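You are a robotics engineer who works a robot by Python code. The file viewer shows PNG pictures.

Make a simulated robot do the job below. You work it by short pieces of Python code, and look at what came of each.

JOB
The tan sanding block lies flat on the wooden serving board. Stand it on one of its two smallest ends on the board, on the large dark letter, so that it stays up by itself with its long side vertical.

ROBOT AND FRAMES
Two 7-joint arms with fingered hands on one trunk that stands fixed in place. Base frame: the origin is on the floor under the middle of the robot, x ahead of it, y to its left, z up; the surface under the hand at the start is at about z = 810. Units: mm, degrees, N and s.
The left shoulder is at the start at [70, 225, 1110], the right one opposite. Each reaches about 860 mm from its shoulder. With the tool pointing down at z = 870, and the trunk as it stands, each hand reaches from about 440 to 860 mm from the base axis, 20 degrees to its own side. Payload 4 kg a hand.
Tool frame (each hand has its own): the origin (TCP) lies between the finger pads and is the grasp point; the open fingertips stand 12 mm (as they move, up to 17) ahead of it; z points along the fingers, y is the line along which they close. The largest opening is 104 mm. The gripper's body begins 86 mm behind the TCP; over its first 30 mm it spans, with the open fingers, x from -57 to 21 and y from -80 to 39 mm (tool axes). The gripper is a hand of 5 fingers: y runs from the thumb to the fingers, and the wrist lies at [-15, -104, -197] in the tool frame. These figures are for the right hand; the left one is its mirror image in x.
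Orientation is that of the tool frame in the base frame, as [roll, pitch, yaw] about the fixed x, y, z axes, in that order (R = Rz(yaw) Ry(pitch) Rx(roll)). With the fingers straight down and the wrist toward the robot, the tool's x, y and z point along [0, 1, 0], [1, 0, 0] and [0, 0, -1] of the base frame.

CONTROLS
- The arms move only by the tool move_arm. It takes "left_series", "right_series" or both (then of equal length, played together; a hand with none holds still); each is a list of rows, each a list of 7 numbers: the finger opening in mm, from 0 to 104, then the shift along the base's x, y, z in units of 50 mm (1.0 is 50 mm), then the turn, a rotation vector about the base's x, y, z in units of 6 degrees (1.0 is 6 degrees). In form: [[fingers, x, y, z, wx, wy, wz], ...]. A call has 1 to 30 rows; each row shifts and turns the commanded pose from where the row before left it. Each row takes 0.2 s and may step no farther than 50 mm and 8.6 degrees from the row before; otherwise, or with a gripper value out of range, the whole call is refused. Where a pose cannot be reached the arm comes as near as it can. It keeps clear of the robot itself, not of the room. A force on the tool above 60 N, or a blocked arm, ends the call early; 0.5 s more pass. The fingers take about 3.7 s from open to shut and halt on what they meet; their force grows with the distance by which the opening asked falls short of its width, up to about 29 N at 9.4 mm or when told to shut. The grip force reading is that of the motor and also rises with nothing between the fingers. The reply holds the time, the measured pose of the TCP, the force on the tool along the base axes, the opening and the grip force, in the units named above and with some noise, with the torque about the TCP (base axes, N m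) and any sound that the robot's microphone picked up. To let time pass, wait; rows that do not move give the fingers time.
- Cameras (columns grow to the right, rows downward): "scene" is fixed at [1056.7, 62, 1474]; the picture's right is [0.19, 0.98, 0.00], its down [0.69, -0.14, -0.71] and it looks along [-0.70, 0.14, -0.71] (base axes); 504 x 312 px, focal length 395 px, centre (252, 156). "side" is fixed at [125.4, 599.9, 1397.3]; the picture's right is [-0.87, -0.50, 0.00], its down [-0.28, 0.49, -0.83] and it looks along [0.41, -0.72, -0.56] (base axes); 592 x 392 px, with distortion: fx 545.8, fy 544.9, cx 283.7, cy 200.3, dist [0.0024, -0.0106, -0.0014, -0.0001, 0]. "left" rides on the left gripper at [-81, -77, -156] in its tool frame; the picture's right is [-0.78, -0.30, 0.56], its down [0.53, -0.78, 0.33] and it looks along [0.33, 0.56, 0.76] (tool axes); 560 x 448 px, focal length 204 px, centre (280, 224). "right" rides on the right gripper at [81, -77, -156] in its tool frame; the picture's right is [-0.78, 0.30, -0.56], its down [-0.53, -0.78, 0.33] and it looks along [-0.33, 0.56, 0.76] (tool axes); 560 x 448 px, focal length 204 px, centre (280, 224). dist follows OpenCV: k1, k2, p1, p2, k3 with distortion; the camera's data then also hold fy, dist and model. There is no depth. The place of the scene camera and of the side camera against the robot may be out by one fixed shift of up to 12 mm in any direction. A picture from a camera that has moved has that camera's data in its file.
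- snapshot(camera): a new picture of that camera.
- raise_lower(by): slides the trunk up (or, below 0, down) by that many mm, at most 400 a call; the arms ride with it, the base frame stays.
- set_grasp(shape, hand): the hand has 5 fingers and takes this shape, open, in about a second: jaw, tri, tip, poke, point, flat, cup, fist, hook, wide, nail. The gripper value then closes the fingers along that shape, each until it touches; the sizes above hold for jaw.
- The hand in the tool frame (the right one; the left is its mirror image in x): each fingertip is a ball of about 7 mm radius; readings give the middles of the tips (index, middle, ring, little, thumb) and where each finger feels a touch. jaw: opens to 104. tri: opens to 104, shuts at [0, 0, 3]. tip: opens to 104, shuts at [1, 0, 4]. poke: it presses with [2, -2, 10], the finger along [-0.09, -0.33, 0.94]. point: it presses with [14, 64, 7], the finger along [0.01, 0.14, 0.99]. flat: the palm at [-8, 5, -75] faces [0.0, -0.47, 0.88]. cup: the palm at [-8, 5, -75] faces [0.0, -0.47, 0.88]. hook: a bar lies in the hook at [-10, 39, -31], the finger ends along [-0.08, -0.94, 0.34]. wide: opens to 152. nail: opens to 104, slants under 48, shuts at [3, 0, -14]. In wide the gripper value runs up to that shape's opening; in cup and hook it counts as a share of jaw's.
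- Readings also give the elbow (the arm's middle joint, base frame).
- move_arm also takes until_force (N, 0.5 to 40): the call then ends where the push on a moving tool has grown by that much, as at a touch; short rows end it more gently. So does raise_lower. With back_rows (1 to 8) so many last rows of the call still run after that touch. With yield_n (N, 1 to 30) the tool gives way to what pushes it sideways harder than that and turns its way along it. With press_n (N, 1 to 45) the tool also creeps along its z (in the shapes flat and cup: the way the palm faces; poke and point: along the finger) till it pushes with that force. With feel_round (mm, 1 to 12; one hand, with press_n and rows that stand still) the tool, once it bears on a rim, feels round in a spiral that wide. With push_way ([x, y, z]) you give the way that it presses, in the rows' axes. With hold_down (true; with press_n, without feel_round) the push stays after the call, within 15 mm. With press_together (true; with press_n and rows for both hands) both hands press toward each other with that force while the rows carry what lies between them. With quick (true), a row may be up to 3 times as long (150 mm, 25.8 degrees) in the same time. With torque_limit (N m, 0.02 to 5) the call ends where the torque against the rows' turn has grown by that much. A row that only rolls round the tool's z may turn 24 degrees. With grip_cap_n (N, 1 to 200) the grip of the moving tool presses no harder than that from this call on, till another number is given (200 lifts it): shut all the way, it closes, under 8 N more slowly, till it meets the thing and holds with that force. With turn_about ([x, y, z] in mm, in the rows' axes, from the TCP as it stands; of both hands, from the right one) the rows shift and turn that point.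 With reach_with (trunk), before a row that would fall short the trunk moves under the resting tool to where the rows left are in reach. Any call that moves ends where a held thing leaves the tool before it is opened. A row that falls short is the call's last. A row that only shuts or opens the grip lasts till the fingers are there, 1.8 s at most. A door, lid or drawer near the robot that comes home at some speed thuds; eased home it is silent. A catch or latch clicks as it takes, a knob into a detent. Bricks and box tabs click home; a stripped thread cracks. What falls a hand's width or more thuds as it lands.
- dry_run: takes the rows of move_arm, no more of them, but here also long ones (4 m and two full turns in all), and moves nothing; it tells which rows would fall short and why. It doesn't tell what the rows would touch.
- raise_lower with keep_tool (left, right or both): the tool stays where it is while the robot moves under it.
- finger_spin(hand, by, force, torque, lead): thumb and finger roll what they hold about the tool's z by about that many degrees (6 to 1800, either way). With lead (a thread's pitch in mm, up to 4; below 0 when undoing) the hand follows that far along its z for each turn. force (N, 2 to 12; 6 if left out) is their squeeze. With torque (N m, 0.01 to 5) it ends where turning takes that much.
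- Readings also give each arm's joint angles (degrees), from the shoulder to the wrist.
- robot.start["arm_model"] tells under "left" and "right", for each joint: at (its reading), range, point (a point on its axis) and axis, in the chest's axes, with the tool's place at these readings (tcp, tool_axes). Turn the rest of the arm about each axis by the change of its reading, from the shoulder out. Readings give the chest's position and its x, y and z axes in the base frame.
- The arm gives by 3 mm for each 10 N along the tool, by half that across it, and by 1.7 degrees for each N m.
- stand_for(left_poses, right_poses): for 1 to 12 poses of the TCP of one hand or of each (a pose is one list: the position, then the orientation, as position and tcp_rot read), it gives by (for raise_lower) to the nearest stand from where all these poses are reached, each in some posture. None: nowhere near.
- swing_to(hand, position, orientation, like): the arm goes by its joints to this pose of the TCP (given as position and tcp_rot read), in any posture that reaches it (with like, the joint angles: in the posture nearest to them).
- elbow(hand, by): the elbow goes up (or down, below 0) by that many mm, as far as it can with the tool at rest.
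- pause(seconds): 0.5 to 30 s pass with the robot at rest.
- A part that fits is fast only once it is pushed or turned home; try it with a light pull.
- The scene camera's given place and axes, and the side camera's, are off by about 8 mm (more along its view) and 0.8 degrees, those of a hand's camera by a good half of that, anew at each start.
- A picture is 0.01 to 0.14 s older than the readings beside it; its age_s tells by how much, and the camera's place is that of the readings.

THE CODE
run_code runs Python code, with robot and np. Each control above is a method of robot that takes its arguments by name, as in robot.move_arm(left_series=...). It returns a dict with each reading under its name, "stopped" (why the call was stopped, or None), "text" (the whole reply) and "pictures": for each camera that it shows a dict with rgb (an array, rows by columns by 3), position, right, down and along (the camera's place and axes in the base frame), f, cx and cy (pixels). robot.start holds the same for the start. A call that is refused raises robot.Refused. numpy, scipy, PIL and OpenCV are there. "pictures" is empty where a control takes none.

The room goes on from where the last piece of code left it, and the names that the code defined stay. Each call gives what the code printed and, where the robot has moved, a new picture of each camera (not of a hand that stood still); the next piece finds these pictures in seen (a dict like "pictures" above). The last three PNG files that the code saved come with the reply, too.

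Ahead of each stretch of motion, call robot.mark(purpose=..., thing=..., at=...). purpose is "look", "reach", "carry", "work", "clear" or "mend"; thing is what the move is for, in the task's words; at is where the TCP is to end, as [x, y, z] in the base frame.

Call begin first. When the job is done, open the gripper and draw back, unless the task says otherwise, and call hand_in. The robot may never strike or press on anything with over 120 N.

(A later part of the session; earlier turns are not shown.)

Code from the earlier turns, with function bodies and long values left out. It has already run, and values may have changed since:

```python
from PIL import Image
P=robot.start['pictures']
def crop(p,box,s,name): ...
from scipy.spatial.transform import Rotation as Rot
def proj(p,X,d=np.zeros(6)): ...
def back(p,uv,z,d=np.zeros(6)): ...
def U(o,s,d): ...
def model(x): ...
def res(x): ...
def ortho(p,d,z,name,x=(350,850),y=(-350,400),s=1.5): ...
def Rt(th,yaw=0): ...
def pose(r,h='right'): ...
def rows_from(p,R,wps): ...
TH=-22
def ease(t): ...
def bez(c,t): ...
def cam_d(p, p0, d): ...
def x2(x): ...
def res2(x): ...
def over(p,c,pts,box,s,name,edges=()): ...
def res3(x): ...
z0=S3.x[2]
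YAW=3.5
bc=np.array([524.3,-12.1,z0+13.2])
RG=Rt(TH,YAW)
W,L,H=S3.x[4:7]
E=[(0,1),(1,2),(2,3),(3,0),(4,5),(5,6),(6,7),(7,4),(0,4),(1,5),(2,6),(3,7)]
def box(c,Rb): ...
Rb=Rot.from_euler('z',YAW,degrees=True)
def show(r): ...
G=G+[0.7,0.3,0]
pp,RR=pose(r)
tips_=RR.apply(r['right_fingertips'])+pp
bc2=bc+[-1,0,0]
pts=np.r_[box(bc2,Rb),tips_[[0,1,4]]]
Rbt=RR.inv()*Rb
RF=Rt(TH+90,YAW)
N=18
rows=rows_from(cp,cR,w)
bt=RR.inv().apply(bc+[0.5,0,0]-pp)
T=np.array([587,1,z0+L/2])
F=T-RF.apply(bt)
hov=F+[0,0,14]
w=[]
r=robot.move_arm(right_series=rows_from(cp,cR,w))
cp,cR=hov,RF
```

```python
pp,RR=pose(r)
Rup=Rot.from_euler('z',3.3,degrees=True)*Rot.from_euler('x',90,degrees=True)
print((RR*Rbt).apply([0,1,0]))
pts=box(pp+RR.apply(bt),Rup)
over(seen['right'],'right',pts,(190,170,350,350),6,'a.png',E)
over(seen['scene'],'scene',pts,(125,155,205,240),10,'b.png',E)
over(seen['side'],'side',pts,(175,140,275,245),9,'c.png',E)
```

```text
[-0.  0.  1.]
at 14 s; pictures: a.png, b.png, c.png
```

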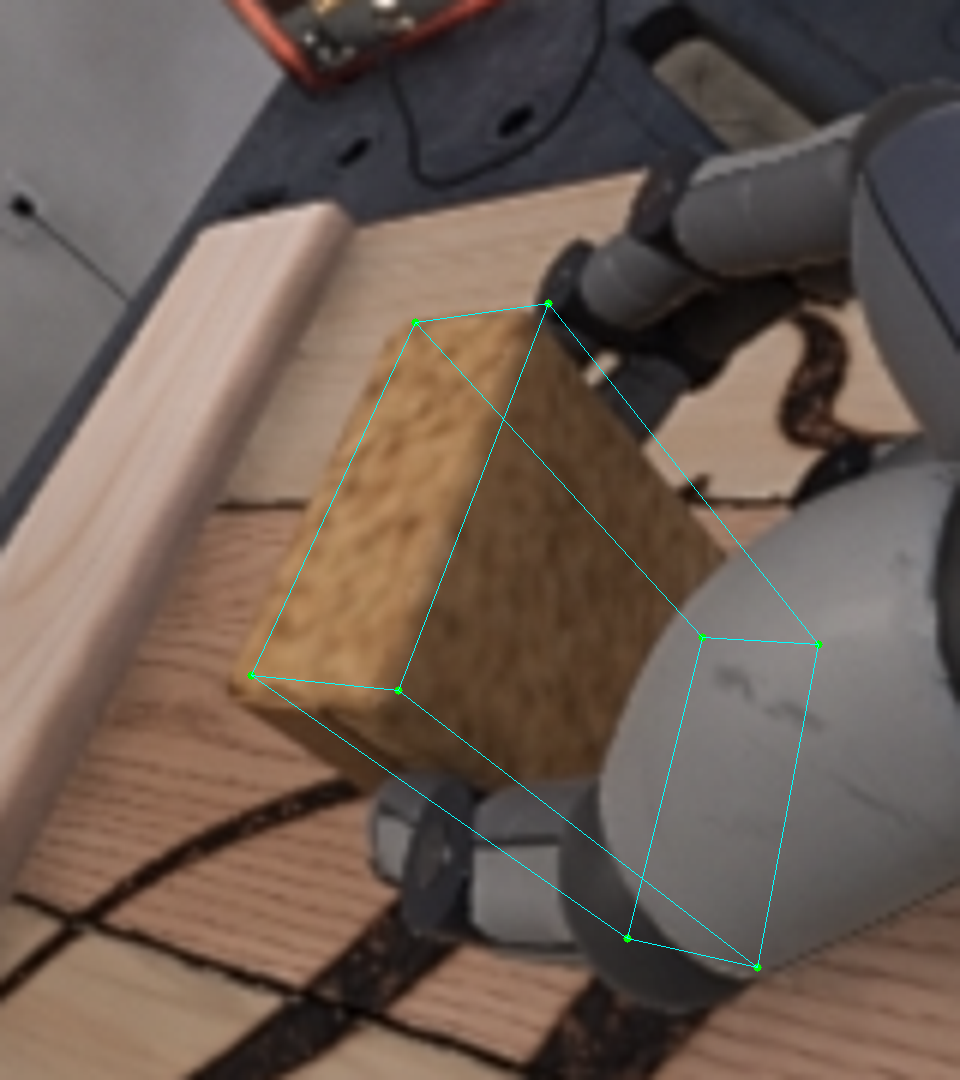

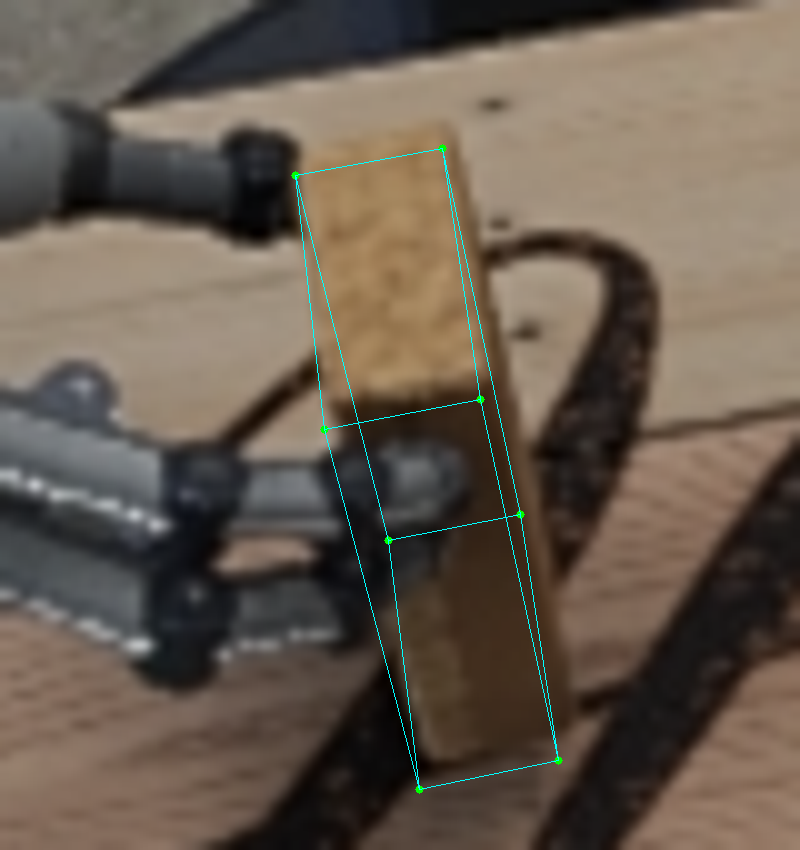

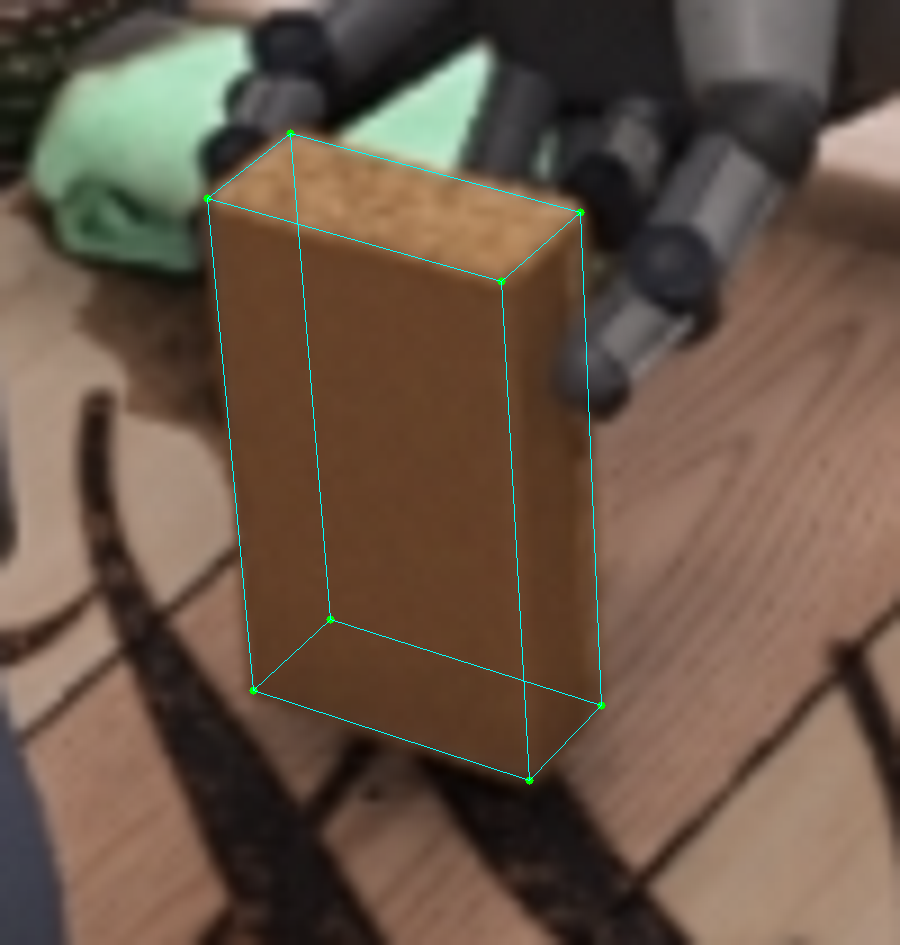

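```python
steps=[4,4,3]+[1.2]*9
r=robot.move_arm(right_series=[[48,0,0,-d/50,0,0,0] for d in steps],until_force=3); show(r)
pp,RR=pose(r)
pts=box(pp+RR.apply(bt)+[-1.5,1.5,0],Rup)
over(seen['scene'],'scene',pts,(125,155,205,245),10,'b.png',E)
over(seen['side'],'side',pts,(175,140,275,250),9,'c.png',E)
```

```text
clock: 16.0
right_position: [585.0, -4.4, 911.9]
right_tcp_rot: [-179.8, -68.1, 93.0]
right_ft_force: [0.1, 0.6, 1.6]
right_wrist_torque: [-0.03, -0.03, 0.0]
right_opening: 53.3
right_gripper_force: 17.2
right_shape: tri
right_fingertips: [[8.4, 34.4, 4.2], [-8.1, 35.3, 4.1], [-25.6, -3.3, -64.6], [-37.3, -6.5, -70.3], [0.3, -36.7, 3.3]]
right_touch: [[9.0, 28.9, 4.7], [-7.5, 30.1, 3.6], -, -, [0.0, -32.2, 2.5]]
right_joint angles: [59.6, 43.0, -73.9, 99.1, -109.0, 15.5, -107.1]
right_elbow: [291.2, -434.4, 989.6]
right joints allow a turn about the tool's z of: [170.0, 0.0]
stopped in row 9 (right hand): the force on the tool changed by as much as was asked; the commanded pose now lies on the row's line, as far along as the tool got
at 16 s; pictures: scene, right, side, b.png, c.png
```

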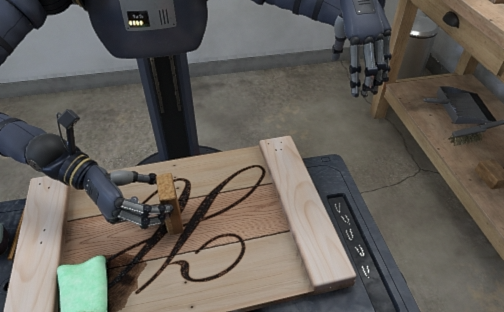

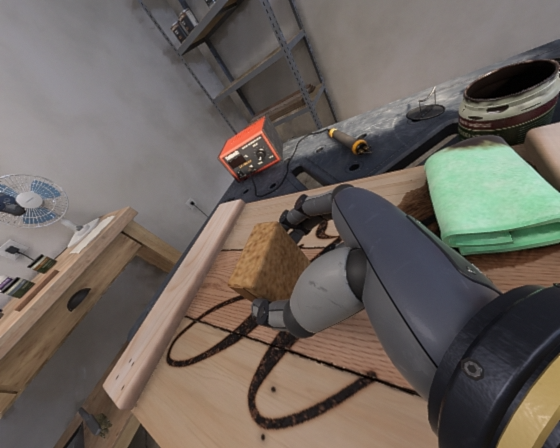

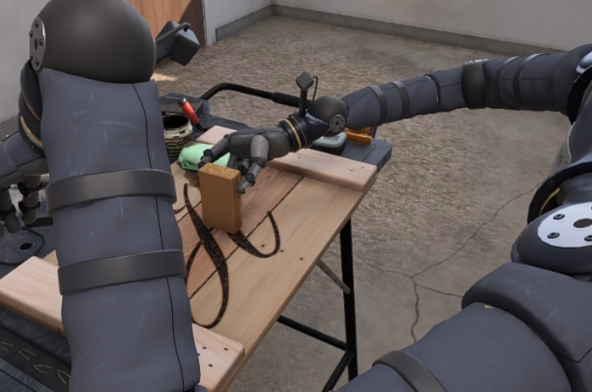

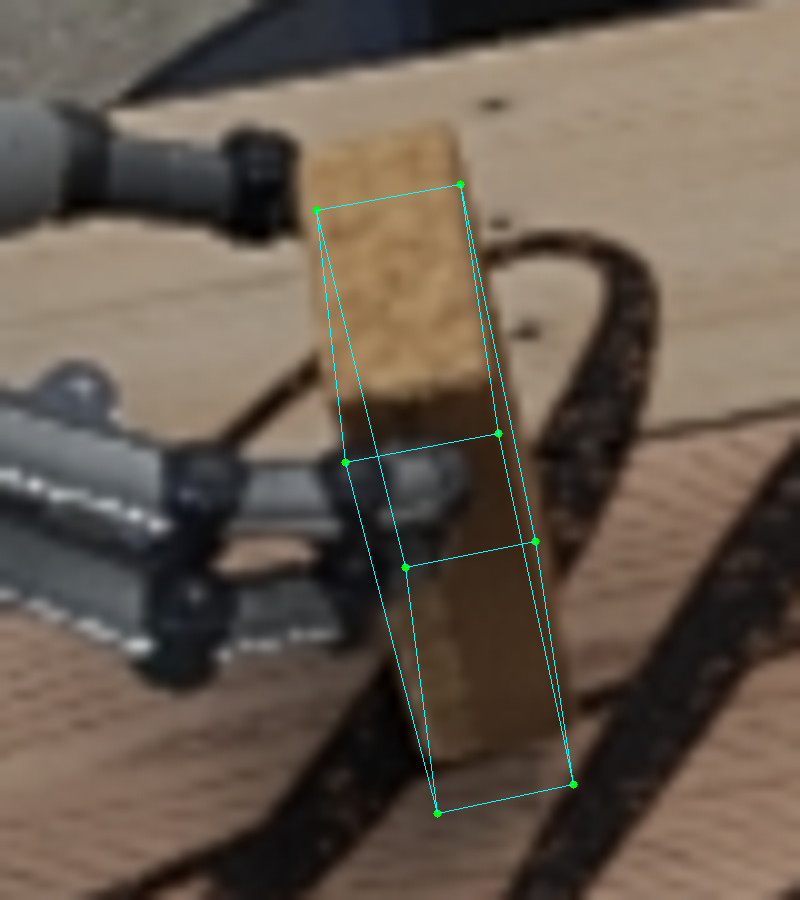

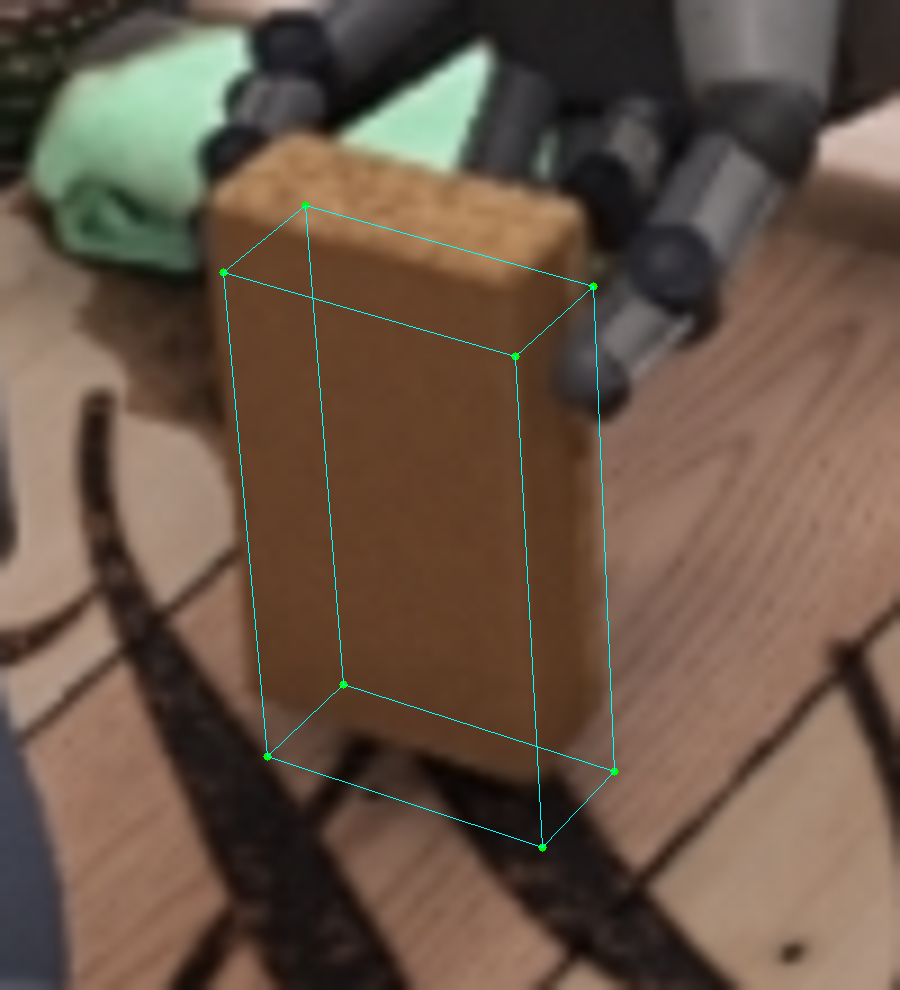

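```python
zt=RF.apply([0,0,1]); end=pp-115*zt+[0,0,55]
w=[(88,bez([pp,pp-80*zt,end],ease(i/8)),RF) for i in range(1,9)]
rows=rows_from(pp,RF,w)
t=robot.dry_run(right_series=rows)['text']; print(t)
if t.startswith('every row'):
    robot.mark(purpose='clear',thing='tan sanding block',at=end.tolist())
    r=robot.move_arm(right_series=[[88,0,0,0,0,0,0]])
    print(r['stopped'],r['right_opening'],r.get('right_touch'),r['right_fingertips'])
    if r['right_opening']>78:
        r=robot.move_arm(right_series=rows)
    show(r)
```

```text
every row is in reach
right fingertips at the last pose, as now bent (base frame): [[626.0, -102.0, 1016.0], [626.0, -109.0, 1000.0], [593.0, -181.0, 1010.0], [591.0, -190.0, 1001.0], [555.0, -111.0, 1008.0]]
None 89.4 None [[9.4, 51.0, 3.8], [-9.1, 51.0, 3.6], [-25.9, -6.7, -55.9], [-37.3, -8.2, -62.2], [-0.1, -51.5, 2.9]]
clock: 19.6
right_position: [593.8, -111.4, 1010.8]
right_tcp_rot: [-179.5, -68.1, 92.8]
right_ft_force: [-0.2, 0.3, -0.2]
right_wrist_torque: [-0.03, -0.02, 0.03]
right_opening: 89.4
right_gripper_force: 0.0
right_shape: tri
right_fingertips: [[9.4, 51.0, 3.8], [-9.1, 51.0, 3.6], [-25.1, -7.6, -55.2], [-35.6, -8.7, -61.6], [-0.1, -51.5, 2.9]]
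right_joint angles: [65.5, 56.7, -64.9, 100.7, -72.5, 27.6, -134.6]
right_elbow: [251.8, -489.7, 1038.4]
right joints allow a turn about the tool's z of: [150.0, -20.0]
at 20 s; pictures: scene, right, side
```

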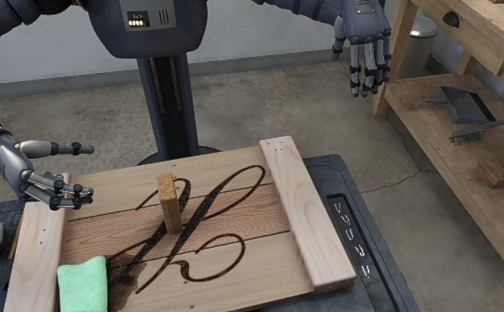

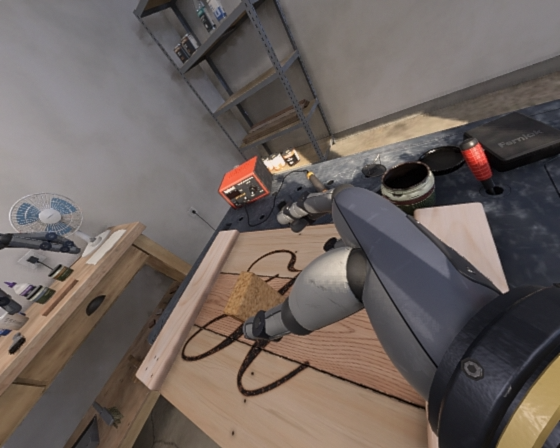

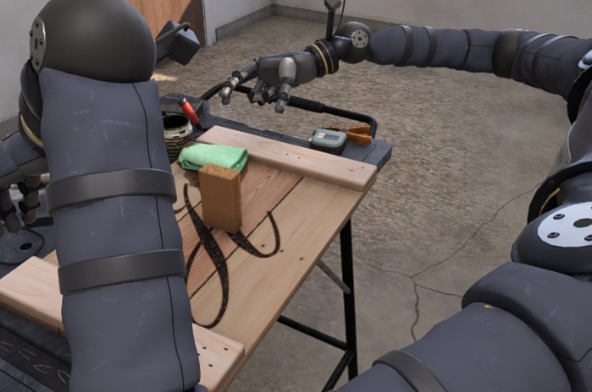

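```python
r=robot.pause(seconds=2)
Z={c:robot.snapshot(camera=c)['pictures'][c] for c in ('scene','side')}
pts=box(np.array([583.5,3,z0+L/2+0.5]),Rup)
over(Z['scene'],'scene',pts,(110,155,230,260),8,'b.png',E)
over(Z['side'],'side',pts,(170,140,290,265),8,'c.png',E)
Image.fromarray(np.hstack([P['side']['rgb'],Z['side']['rgb']])).save('a.png')
```

```text
at 22 s; pictures: scene, side, b.png, c.png, a.png
```

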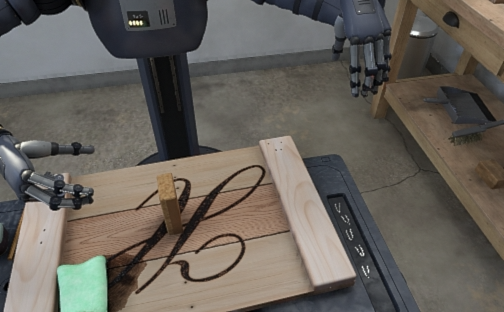

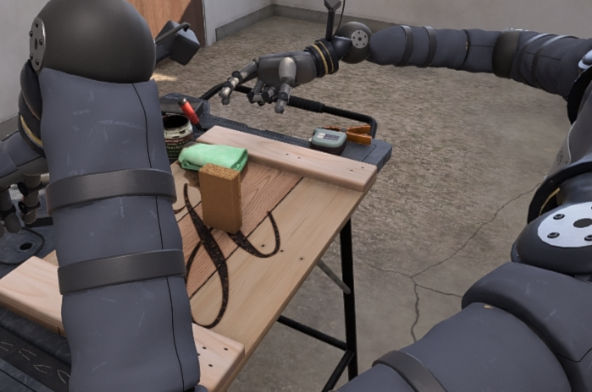

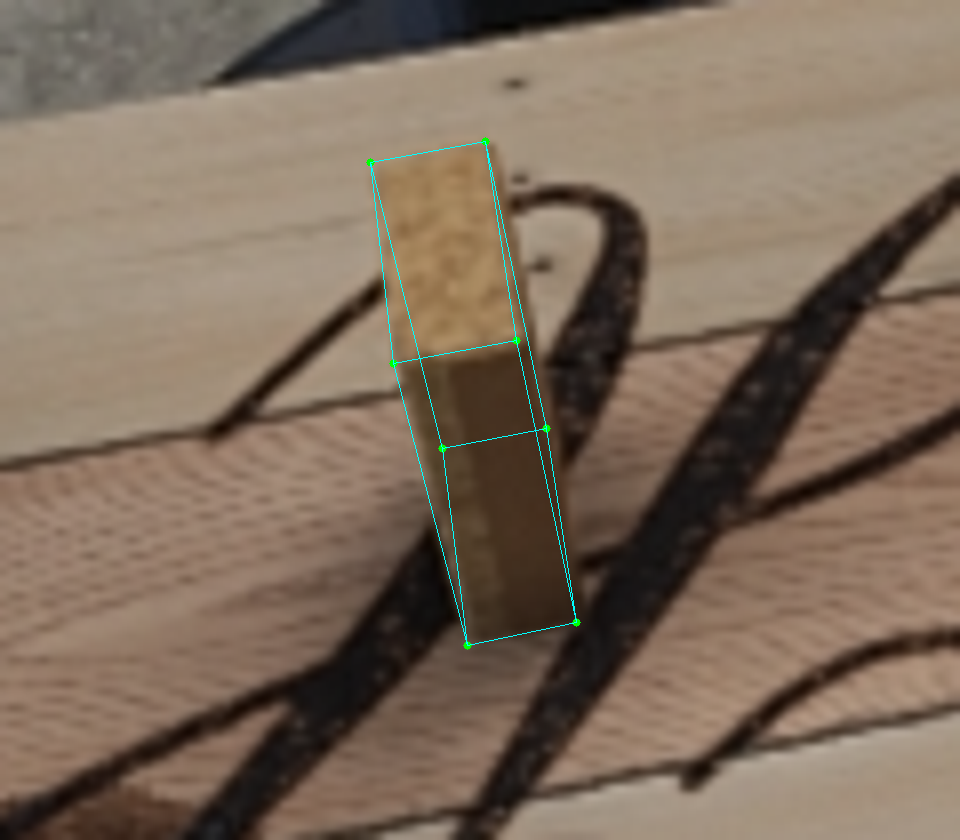

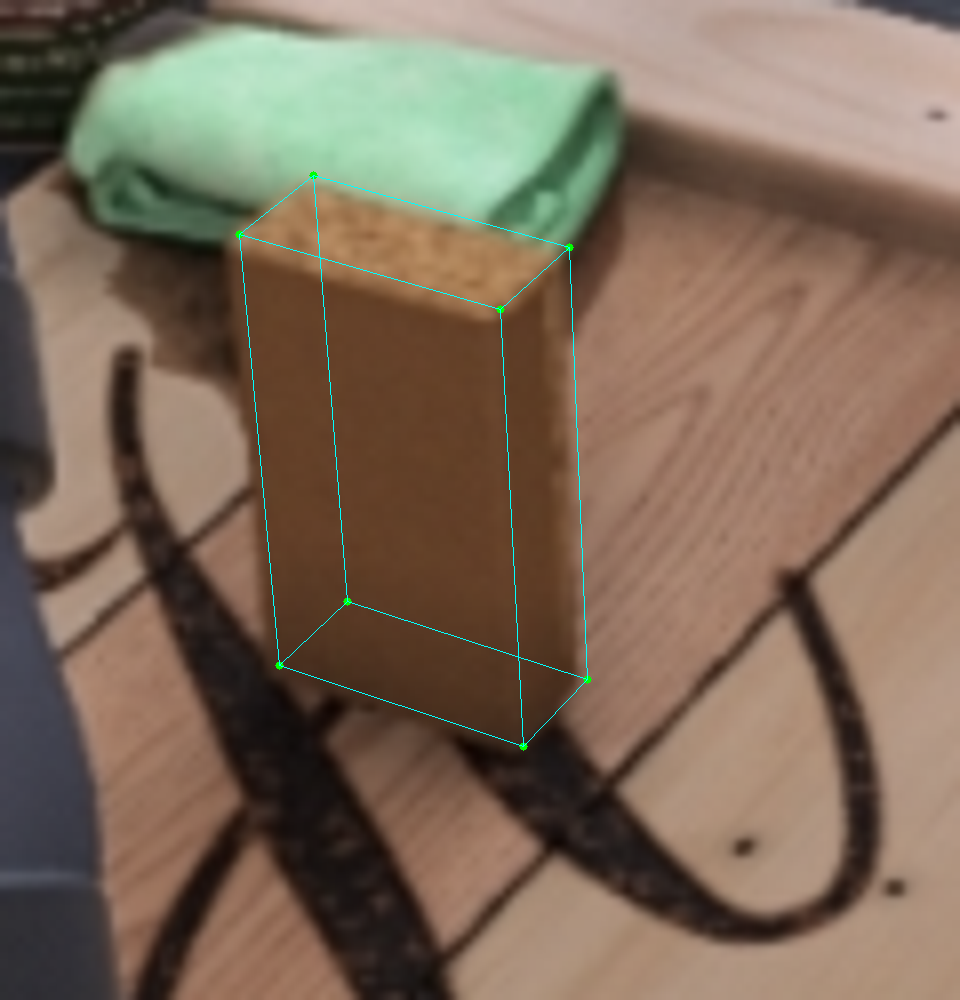

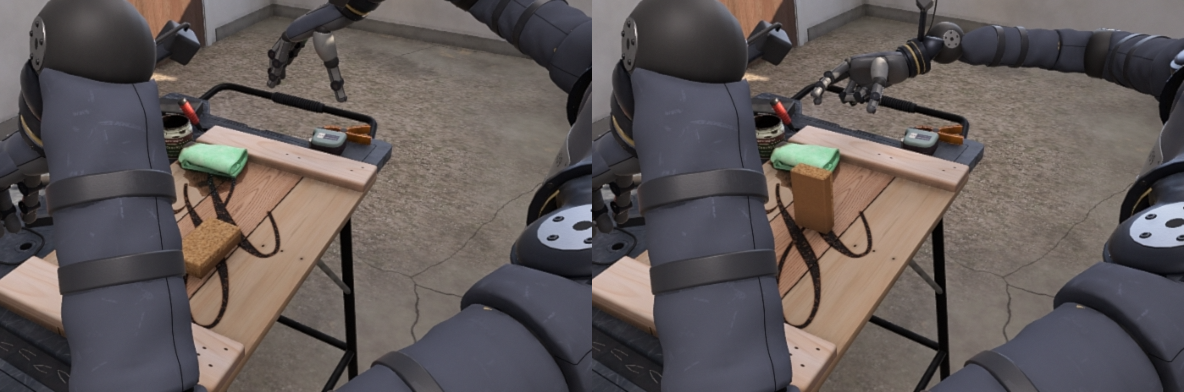

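Request:
hand_in()

```text
Handed in.
```

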